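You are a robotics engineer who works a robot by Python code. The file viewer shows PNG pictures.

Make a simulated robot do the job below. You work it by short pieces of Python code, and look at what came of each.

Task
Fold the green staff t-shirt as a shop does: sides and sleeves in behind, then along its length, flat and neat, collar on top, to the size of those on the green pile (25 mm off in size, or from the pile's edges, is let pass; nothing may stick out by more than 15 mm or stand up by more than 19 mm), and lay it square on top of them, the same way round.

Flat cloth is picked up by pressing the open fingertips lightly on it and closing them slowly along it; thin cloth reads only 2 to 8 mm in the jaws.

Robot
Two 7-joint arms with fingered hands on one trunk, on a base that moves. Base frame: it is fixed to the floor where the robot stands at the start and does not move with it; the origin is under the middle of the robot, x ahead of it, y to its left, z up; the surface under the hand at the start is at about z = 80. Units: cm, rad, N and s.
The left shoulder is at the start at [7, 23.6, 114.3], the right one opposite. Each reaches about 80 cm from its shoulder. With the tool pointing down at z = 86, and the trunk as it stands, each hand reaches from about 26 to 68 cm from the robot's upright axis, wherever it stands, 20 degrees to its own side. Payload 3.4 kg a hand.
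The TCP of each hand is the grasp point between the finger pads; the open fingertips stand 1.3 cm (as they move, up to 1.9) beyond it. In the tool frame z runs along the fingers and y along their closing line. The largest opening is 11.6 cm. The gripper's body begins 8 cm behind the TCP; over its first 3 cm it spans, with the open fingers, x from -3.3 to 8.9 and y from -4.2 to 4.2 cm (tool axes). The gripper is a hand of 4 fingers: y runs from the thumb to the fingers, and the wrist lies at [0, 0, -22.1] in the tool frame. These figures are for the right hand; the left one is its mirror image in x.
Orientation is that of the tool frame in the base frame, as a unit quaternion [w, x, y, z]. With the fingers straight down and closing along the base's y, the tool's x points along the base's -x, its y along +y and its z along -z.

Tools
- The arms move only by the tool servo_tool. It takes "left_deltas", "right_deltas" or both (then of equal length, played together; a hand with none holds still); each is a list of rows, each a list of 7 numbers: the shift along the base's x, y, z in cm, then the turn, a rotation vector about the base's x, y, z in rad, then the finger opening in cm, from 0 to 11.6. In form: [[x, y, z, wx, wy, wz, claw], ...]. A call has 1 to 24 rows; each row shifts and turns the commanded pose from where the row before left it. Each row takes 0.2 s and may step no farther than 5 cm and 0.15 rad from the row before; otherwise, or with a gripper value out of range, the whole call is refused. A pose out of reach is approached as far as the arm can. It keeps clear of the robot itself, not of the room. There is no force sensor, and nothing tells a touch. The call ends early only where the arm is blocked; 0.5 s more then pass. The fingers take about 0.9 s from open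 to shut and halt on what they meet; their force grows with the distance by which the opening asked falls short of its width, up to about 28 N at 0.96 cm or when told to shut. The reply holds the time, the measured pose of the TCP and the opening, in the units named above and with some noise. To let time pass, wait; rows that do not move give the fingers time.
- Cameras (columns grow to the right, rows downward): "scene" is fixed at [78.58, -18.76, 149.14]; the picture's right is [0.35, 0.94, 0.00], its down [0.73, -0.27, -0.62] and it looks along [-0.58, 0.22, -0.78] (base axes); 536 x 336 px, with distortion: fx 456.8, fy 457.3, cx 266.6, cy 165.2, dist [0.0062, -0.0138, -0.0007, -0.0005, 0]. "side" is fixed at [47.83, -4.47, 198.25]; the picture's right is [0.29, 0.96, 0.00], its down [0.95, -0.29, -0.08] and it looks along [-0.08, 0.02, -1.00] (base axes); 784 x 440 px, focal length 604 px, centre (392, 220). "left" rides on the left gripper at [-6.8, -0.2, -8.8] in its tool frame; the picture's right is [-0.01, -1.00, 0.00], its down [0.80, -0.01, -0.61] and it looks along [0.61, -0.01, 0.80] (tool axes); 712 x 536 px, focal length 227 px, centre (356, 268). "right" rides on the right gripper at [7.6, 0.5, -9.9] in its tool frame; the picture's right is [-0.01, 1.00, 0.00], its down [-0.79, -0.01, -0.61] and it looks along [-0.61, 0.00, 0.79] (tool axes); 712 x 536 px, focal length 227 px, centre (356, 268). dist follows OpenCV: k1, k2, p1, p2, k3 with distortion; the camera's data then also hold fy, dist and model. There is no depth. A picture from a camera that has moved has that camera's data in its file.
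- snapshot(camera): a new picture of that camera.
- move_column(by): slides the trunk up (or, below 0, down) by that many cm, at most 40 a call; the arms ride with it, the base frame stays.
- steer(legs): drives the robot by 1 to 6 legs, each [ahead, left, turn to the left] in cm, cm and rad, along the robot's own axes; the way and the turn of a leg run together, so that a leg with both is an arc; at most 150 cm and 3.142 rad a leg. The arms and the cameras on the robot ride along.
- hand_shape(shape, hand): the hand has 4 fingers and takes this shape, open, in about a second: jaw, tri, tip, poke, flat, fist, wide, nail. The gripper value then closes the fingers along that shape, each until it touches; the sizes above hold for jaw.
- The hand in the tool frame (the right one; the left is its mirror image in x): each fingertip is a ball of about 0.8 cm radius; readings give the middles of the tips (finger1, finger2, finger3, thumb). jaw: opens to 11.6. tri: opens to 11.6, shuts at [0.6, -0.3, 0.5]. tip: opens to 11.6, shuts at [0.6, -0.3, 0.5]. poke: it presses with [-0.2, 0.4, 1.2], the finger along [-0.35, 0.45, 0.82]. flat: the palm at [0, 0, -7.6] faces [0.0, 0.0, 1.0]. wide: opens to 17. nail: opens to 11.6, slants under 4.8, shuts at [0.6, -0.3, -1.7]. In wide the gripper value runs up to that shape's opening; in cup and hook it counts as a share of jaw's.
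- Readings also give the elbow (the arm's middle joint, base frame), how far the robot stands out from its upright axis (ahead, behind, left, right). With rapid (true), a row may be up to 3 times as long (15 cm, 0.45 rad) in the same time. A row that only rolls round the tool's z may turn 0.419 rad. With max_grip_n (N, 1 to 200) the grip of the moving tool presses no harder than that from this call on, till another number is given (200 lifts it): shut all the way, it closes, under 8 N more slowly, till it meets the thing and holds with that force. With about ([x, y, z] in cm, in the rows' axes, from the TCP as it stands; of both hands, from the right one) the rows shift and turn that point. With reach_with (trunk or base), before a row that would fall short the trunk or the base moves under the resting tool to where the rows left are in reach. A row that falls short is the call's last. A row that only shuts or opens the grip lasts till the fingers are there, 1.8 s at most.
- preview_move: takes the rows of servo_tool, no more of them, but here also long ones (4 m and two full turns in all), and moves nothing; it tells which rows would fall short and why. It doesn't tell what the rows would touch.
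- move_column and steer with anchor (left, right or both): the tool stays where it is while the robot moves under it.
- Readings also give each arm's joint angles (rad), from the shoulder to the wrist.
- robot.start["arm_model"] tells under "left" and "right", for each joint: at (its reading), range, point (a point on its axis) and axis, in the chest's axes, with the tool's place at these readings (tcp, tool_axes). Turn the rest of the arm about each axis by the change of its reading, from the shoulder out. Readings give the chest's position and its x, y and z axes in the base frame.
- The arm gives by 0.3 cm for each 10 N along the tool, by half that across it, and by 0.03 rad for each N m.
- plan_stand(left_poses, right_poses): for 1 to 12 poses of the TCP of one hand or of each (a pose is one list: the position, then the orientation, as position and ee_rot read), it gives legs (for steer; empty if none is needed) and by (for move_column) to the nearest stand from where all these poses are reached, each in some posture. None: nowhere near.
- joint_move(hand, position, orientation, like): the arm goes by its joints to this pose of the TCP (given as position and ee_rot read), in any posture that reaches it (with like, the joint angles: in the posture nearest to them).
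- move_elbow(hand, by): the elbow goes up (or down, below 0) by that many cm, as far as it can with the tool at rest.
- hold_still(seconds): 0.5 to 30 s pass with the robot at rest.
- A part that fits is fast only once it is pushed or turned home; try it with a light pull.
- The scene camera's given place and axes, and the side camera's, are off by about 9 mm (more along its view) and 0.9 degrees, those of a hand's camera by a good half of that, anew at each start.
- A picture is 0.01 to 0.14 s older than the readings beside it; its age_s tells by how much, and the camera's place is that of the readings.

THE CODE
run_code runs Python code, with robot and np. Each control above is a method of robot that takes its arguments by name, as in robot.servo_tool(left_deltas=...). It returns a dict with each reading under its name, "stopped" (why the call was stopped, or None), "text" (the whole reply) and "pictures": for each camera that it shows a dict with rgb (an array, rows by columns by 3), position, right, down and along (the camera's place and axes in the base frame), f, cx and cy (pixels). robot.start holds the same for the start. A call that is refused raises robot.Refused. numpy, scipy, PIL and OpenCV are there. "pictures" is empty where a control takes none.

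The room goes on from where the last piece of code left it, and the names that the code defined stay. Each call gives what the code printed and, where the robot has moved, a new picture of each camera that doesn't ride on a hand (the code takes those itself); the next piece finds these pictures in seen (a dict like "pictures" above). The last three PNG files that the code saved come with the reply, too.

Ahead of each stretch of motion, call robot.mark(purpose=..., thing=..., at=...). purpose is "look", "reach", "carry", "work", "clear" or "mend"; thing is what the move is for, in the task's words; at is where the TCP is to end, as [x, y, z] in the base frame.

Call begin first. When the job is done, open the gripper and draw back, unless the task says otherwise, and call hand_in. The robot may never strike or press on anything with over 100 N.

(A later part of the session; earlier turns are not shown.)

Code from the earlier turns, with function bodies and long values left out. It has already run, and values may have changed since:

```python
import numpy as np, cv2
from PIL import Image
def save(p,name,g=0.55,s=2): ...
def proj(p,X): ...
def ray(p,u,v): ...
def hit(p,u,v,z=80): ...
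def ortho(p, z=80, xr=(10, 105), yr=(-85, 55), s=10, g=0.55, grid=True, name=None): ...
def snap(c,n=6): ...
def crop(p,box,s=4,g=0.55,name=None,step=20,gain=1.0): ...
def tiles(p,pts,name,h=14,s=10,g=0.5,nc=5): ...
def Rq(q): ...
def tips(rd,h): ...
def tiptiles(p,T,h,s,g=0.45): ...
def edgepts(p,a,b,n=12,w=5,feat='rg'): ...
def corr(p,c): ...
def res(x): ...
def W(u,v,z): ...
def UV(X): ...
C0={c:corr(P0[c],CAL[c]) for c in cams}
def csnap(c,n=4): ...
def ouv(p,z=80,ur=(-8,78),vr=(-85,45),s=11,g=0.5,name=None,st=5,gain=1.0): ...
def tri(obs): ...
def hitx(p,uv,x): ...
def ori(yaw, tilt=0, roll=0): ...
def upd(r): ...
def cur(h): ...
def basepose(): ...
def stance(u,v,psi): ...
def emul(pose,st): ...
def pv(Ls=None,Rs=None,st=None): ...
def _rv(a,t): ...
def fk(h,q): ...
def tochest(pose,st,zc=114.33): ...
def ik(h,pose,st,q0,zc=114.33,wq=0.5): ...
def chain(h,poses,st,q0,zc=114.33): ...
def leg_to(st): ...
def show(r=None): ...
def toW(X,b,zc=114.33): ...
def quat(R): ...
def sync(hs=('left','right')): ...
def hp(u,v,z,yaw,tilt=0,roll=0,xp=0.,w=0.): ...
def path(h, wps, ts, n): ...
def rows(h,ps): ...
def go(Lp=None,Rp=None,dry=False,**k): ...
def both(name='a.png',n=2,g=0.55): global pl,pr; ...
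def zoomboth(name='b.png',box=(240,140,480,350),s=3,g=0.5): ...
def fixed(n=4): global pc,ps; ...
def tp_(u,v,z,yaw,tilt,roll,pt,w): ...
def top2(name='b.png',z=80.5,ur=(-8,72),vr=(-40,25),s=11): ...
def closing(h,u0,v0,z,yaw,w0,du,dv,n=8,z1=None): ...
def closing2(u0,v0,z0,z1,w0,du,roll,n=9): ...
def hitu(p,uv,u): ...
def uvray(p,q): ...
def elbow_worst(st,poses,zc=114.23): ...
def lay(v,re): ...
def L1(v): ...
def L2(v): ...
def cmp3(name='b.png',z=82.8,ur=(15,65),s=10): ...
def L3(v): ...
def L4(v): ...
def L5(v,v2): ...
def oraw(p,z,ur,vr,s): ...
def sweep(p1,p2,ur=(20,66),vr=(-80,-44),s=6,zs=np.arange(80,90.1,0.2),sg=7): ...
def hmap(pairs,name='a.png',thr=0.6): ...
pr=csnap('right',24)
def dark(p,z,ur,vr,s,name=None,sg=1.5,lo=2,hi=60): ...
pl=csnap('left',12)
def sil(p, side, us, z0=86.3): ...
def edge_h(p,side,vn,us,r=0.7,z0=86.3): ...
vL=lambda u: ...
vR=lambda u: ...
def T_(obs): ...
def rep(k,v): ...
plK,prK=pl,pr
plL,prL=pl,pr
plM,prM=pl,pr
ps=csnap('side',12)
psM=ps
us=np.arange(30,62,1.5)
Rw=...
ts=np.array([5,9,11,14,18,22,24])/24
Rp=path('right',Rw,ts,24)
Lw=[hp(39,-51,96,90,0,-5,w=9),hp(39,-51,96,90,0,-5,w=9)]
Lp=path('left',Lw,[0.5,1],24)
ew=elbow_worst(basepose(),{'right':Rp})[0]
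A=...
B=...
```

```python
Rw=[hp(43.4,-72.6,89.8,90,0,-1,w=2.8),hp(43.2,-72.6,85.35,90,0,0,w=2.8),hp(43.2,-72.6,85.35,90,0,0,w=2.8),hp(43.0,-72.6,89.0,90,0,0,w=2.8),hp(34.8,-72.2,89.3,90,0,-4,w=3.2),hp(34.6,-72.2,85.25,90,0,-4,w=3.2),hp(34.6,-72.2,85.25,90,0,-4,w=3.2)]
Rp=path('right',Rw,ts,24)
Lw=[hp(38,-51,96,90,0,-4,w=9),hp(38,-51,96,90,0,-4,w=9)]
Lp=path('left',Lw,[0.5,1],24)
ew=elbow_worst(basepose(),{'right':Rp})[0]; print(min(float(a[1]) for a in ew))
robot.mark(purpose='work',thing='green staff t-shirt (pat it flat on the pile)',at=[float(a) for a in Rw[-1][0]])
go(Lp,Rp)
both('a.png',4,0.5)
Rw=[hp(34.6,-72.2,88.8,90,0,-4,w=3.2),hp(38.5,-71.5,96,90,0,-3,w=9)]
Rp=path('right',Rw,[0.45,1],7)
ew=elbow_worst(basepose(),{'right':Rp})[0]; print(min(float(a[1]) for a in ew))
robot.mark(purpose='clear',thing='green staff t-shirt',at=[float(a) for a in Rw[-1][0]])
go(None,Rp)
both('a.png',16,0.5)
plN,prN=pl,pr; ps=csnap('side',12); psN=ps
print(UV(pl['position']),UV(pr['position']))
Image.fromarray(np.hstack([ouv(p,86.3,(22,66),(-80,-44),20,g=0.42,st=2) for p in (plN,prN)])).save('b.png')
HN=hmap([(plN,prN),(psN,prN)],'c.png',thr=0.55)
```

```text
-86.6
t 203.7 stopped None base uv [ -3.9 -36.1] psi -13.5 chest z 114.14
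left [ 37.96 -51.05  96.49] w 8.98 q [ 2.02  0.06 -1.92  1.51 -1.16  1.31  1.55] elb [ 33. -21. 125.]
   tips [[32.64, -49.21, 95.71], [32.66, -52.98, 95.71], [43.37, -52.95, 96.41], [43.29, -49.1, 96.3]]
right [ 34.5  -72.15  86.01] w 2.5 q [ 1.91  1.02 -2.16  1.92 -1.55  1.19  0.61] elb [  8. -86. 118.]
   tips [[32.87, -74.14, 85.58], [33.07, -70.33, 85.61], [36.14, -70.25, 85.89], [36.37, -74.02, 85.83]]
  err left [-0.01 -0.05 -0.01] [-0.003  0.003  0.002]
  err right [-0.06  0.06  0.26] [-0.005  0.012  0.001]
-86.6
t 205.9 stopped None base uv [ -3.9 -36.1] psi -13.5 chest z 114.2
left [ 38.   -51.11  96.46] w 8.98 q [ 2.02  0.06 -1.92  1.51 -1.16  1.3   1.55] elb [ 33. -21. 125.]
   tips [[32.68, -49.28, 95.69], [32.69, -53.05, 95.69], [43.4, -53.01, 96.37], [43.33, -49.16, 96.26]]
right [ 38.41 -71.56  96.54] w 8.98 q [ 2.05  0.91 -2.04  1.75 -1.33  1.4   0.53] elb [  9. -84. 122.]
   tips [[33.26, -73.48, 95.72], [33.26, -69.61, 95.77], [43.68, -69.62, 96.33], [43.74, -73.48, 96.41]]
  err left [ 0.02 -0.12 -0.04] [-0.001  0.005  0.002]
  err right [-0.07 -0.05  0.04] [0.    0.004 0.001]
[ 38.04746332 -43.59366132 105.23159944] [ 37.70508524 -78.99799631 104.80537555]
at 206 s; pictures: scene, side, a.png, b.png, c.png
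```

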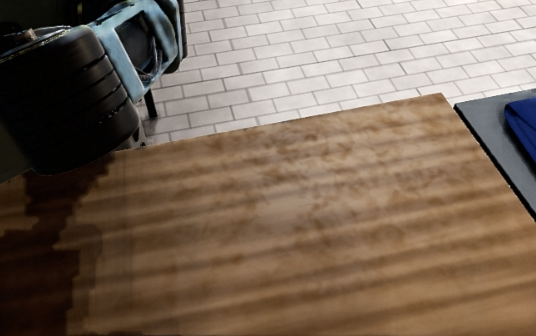

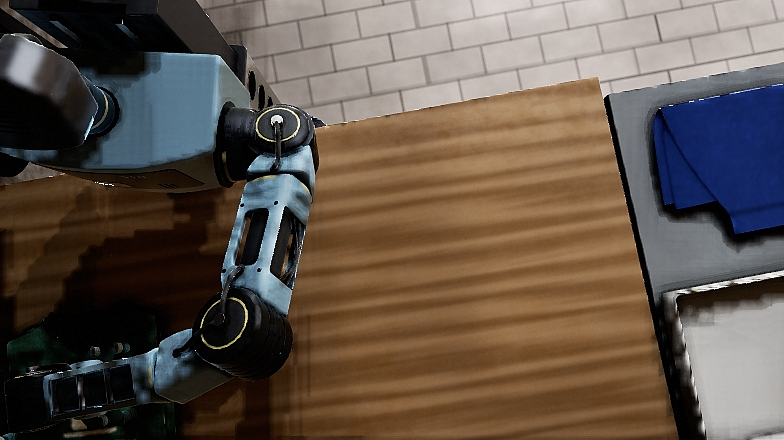

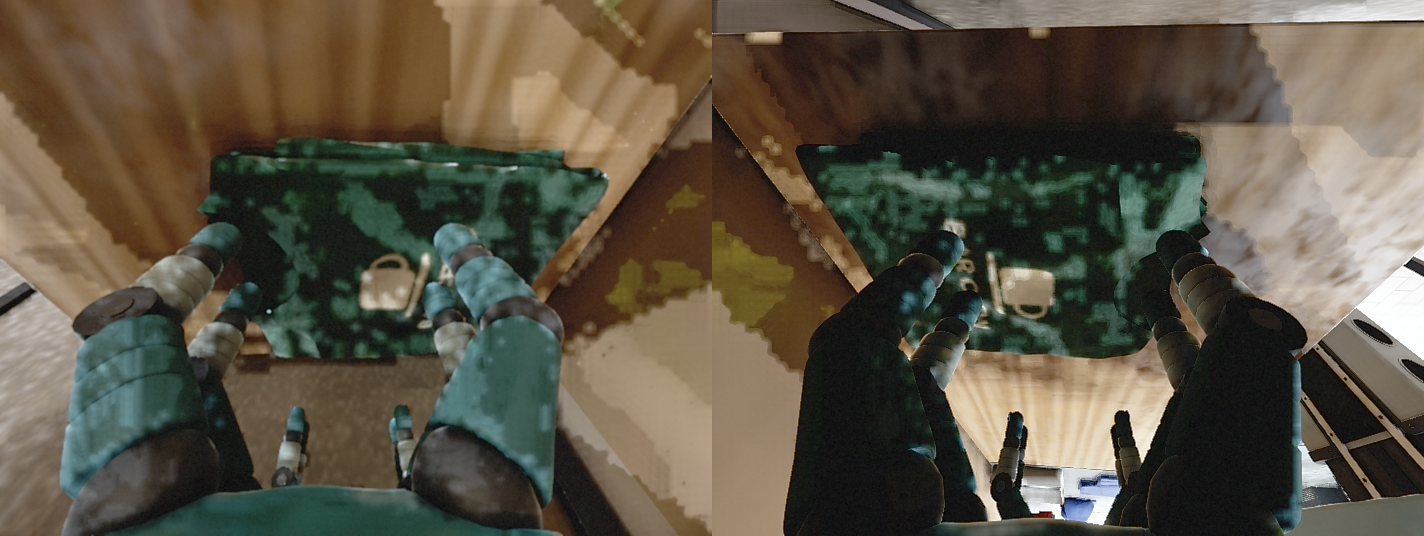

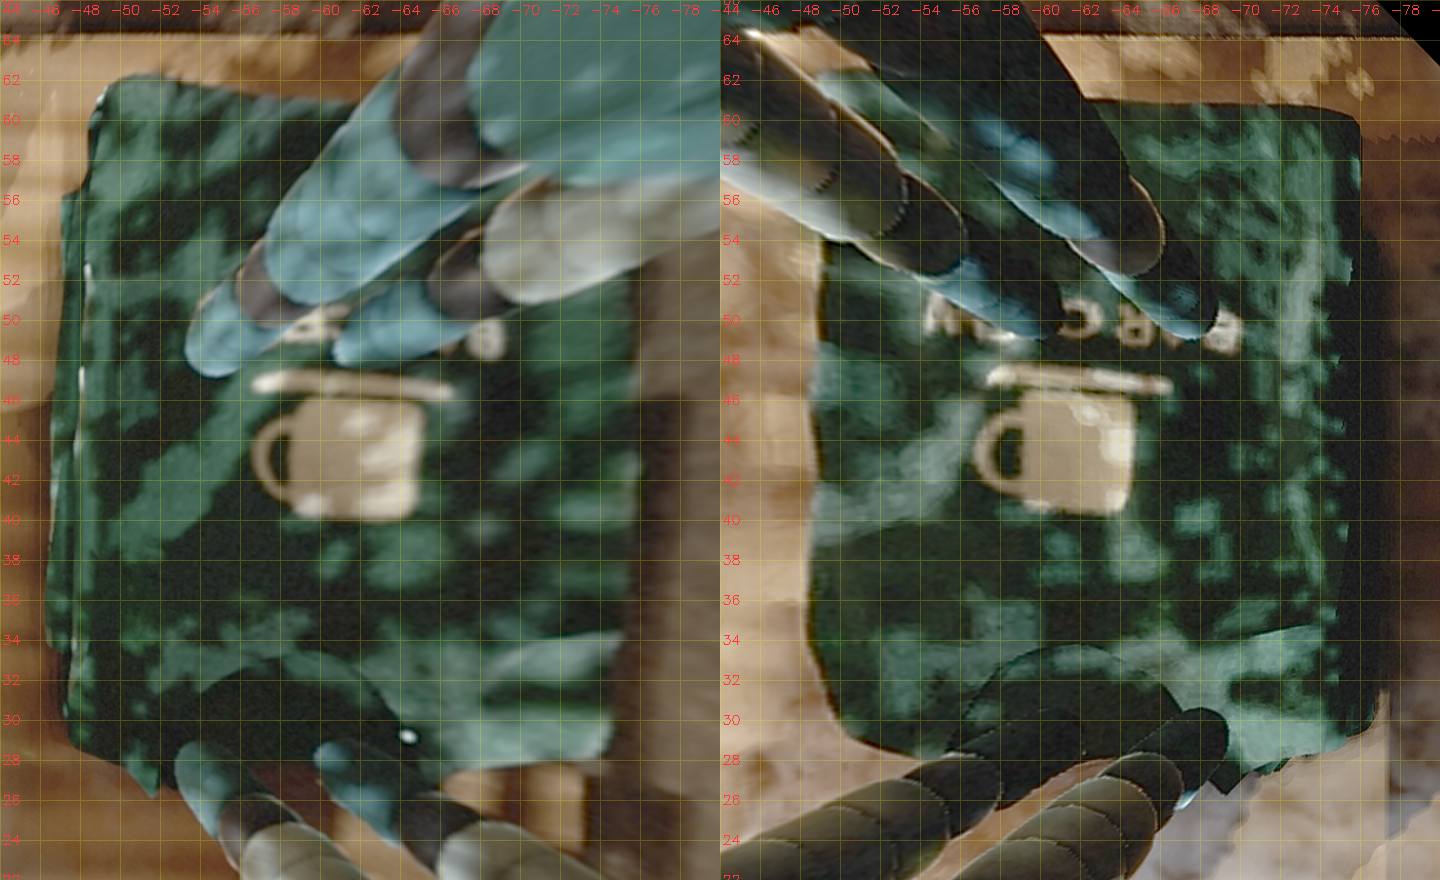

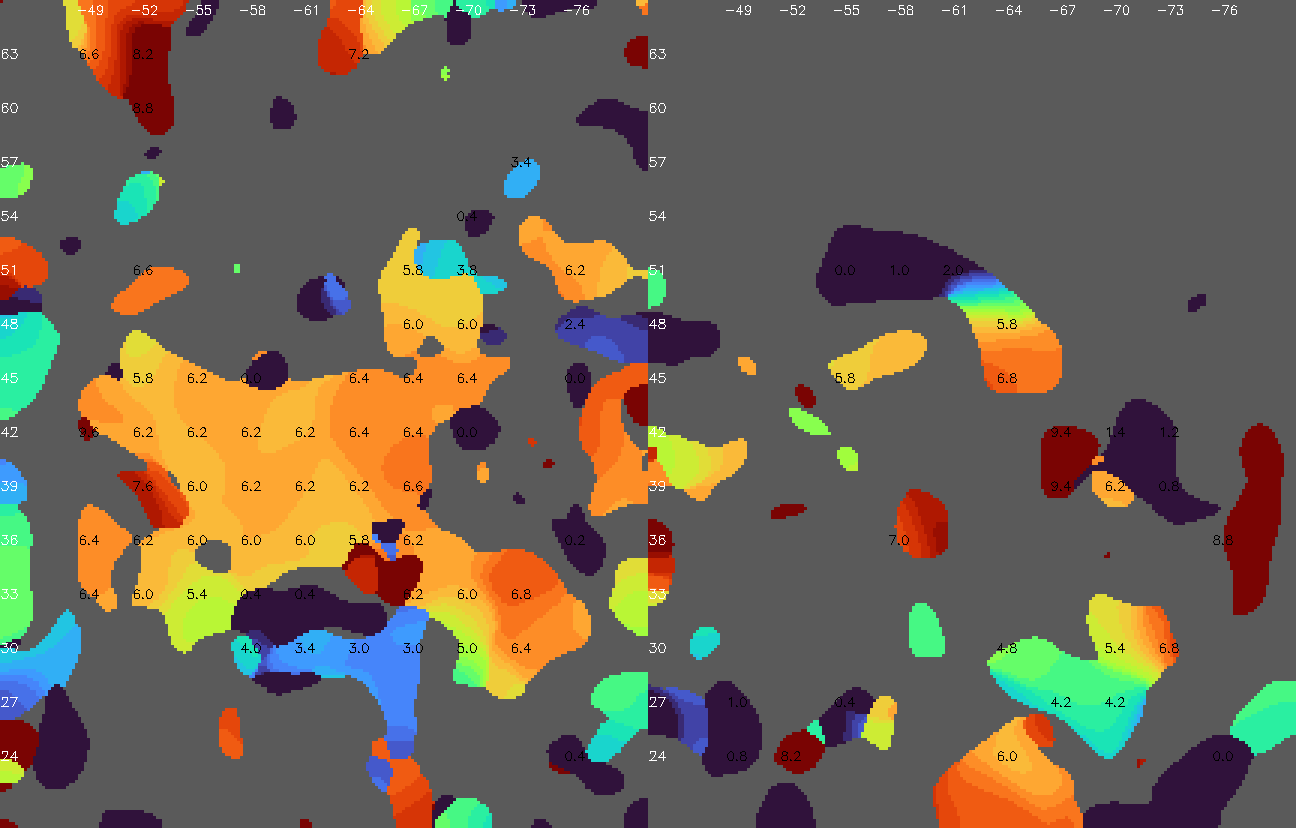

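```python
Rw=[hp(33,-60,107,90,0,-8,w=11.6)]; Lw=[hp(33,-33,107,90,0,-8,w=11.6)]
Rp=path('right',Rw,[1],9); Lp=path('left',Lw,[1],9)
go(Lp,Rp,dry=True); ew=elbow_worst(basepose(),{'right':Rp})[0]; print([(float(a),float(b)) for a,b in ew])
```

```text
left max step 2.41 0.008
right max step 1.87 0.010
every row is in reach
[(40.9, -84.9), (40.0, -84.9), (39.1, -84.8), (38.4, -84.6), (37.7, -84.4), (37.2, -84.2), (36.7, -83.8), (36.3, -83.5), (36.0, -83.0)]
at 206 s; pictures: scene, side
```

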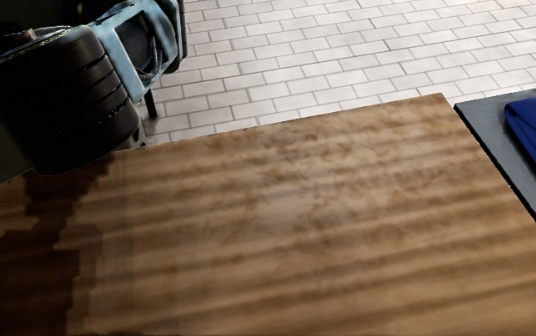

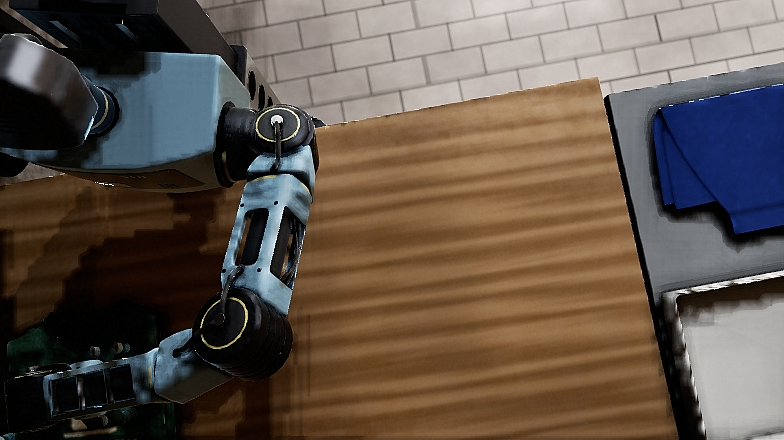

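```python
robot.mark(purpose='clear',thing='green staff t-shirt',at=[float(a) for a in Rw[-1][0]])
go(Lp,Rp)
both('a.png',12,0.5); fixed(8)
Image.fromarray(np.hstack([ouv(p,86,(18,68),(-82,-42),13,g=g,st=2) for p,g in ((ps,0.38),(pl,0.42),(pr,0.42))])).save('b.png')
Image.fromarray(np.vstack([(255*(p['rgb']/255.)**0.55).astype(np.uint8) for p in (C0['side'],ps)])).save('c.png')
```

```text
t 209.2 stopped None base uv [ -3.9 -36.1] psi -13.5 chest z 114.17
left [ 32.94 -33.04 107.39] w 11.52 q [ 2.39  0.73 -1.84  2.17 -1.05  1.5   1.58] elb [ 27.  -3. 130.]
   tips [[26.35, -31.12, 106.13], [26.42, -34.95, 106.13], [39.5, -34.87, 107.82], [39.48, -31.26, 107.88]]
right [ 32.94 -59.97 107.49] w 11.38 q [ 2.29  0.82 -1.86  2.01 -1.14  1.52  0.9 ] elb [  9. -82. 127.]
   tips [[26.5, -61.88, 106.21], [26.47, -58.02, 106.25], [39.56, -58.04, 108.0], [39.51, -61.87, 107.96]]
  err left [ 0.01 -0.04 -0.11] [0.001 0.008 0.001]
  err right [ 0.01  0.03 -0.01] [-0.003  0.007 -0.001]
at 209 s; pictures: scene, side, a.png, b.png, c.png
```

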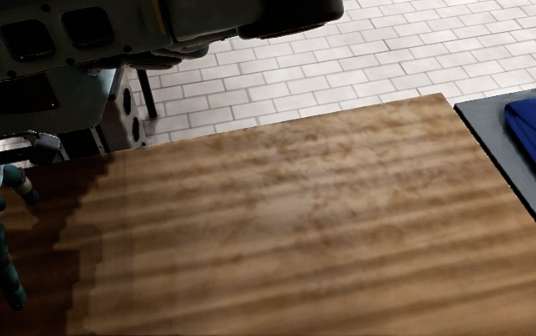

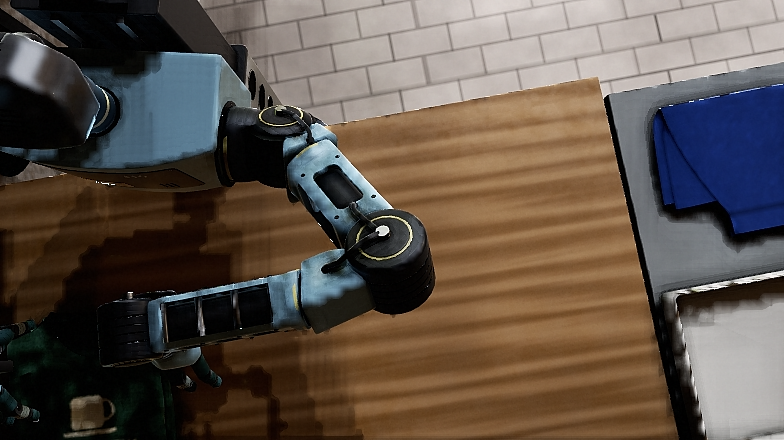

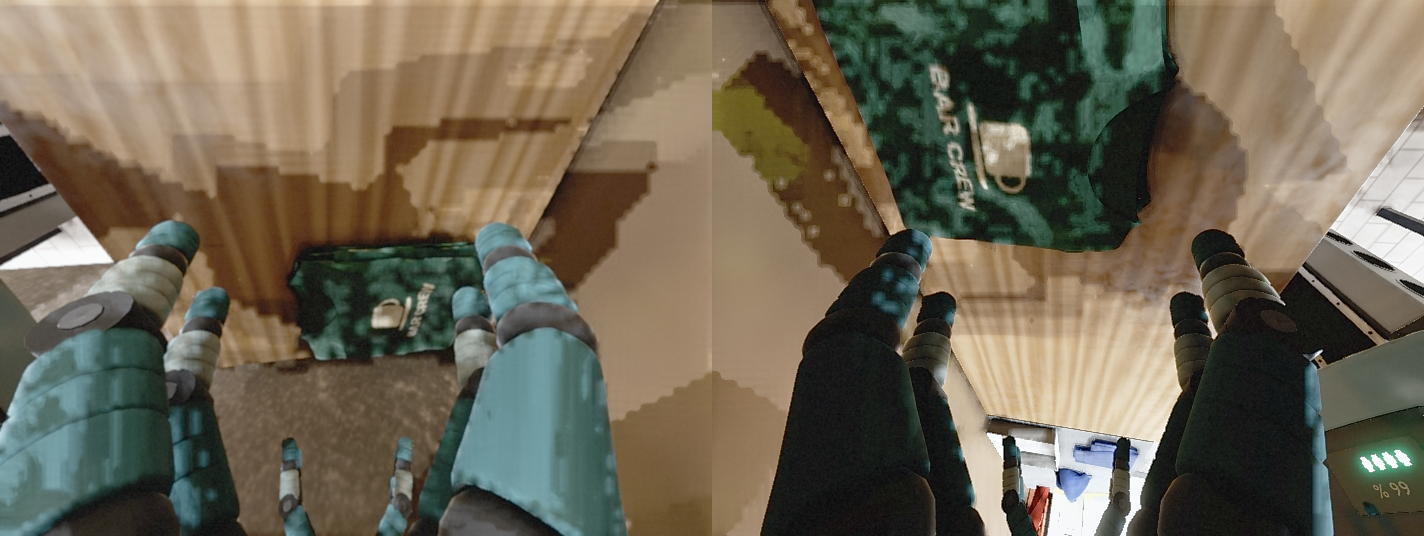

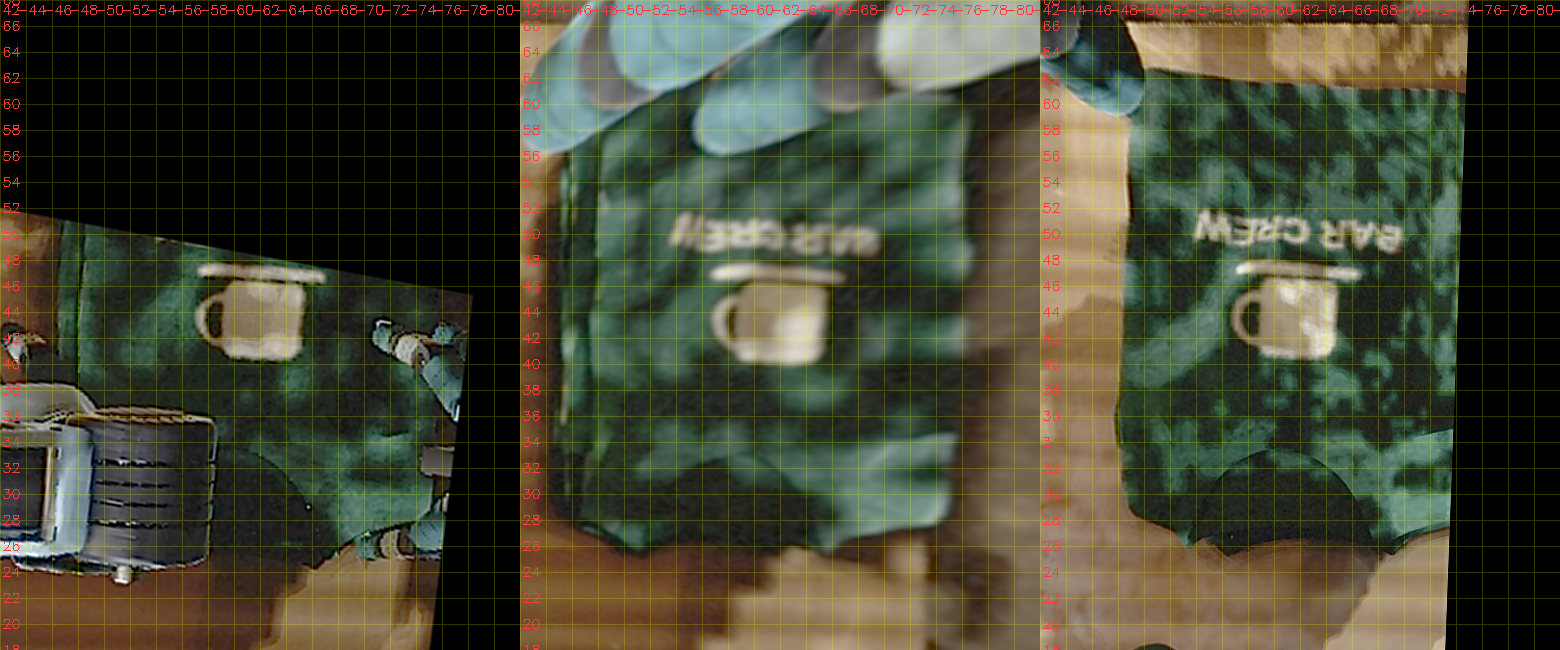

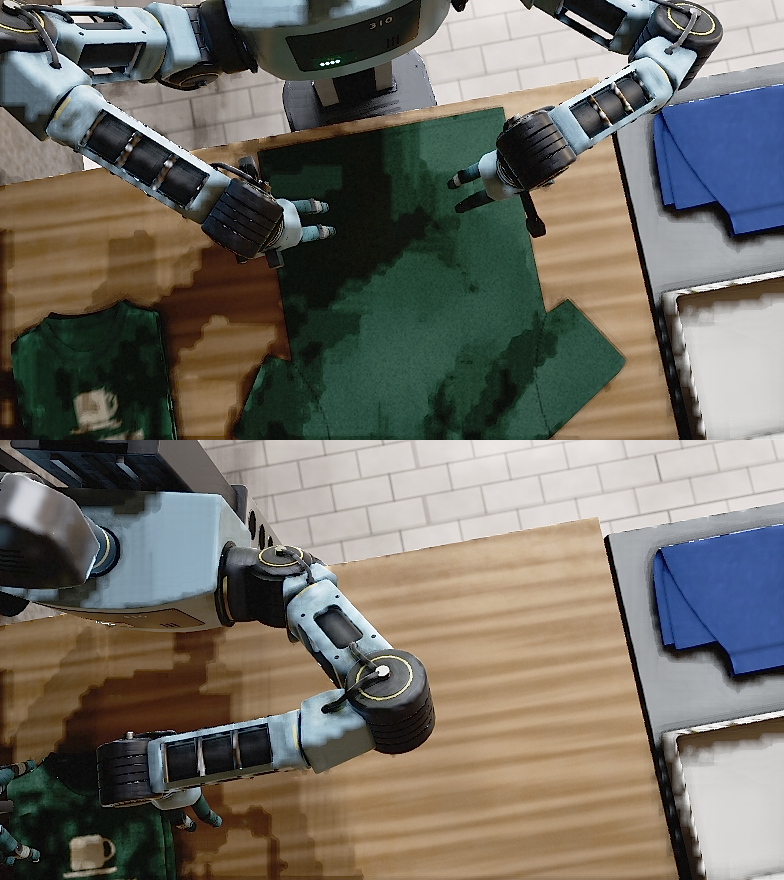

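Request:
hand_in()

```text
Handed in.
```

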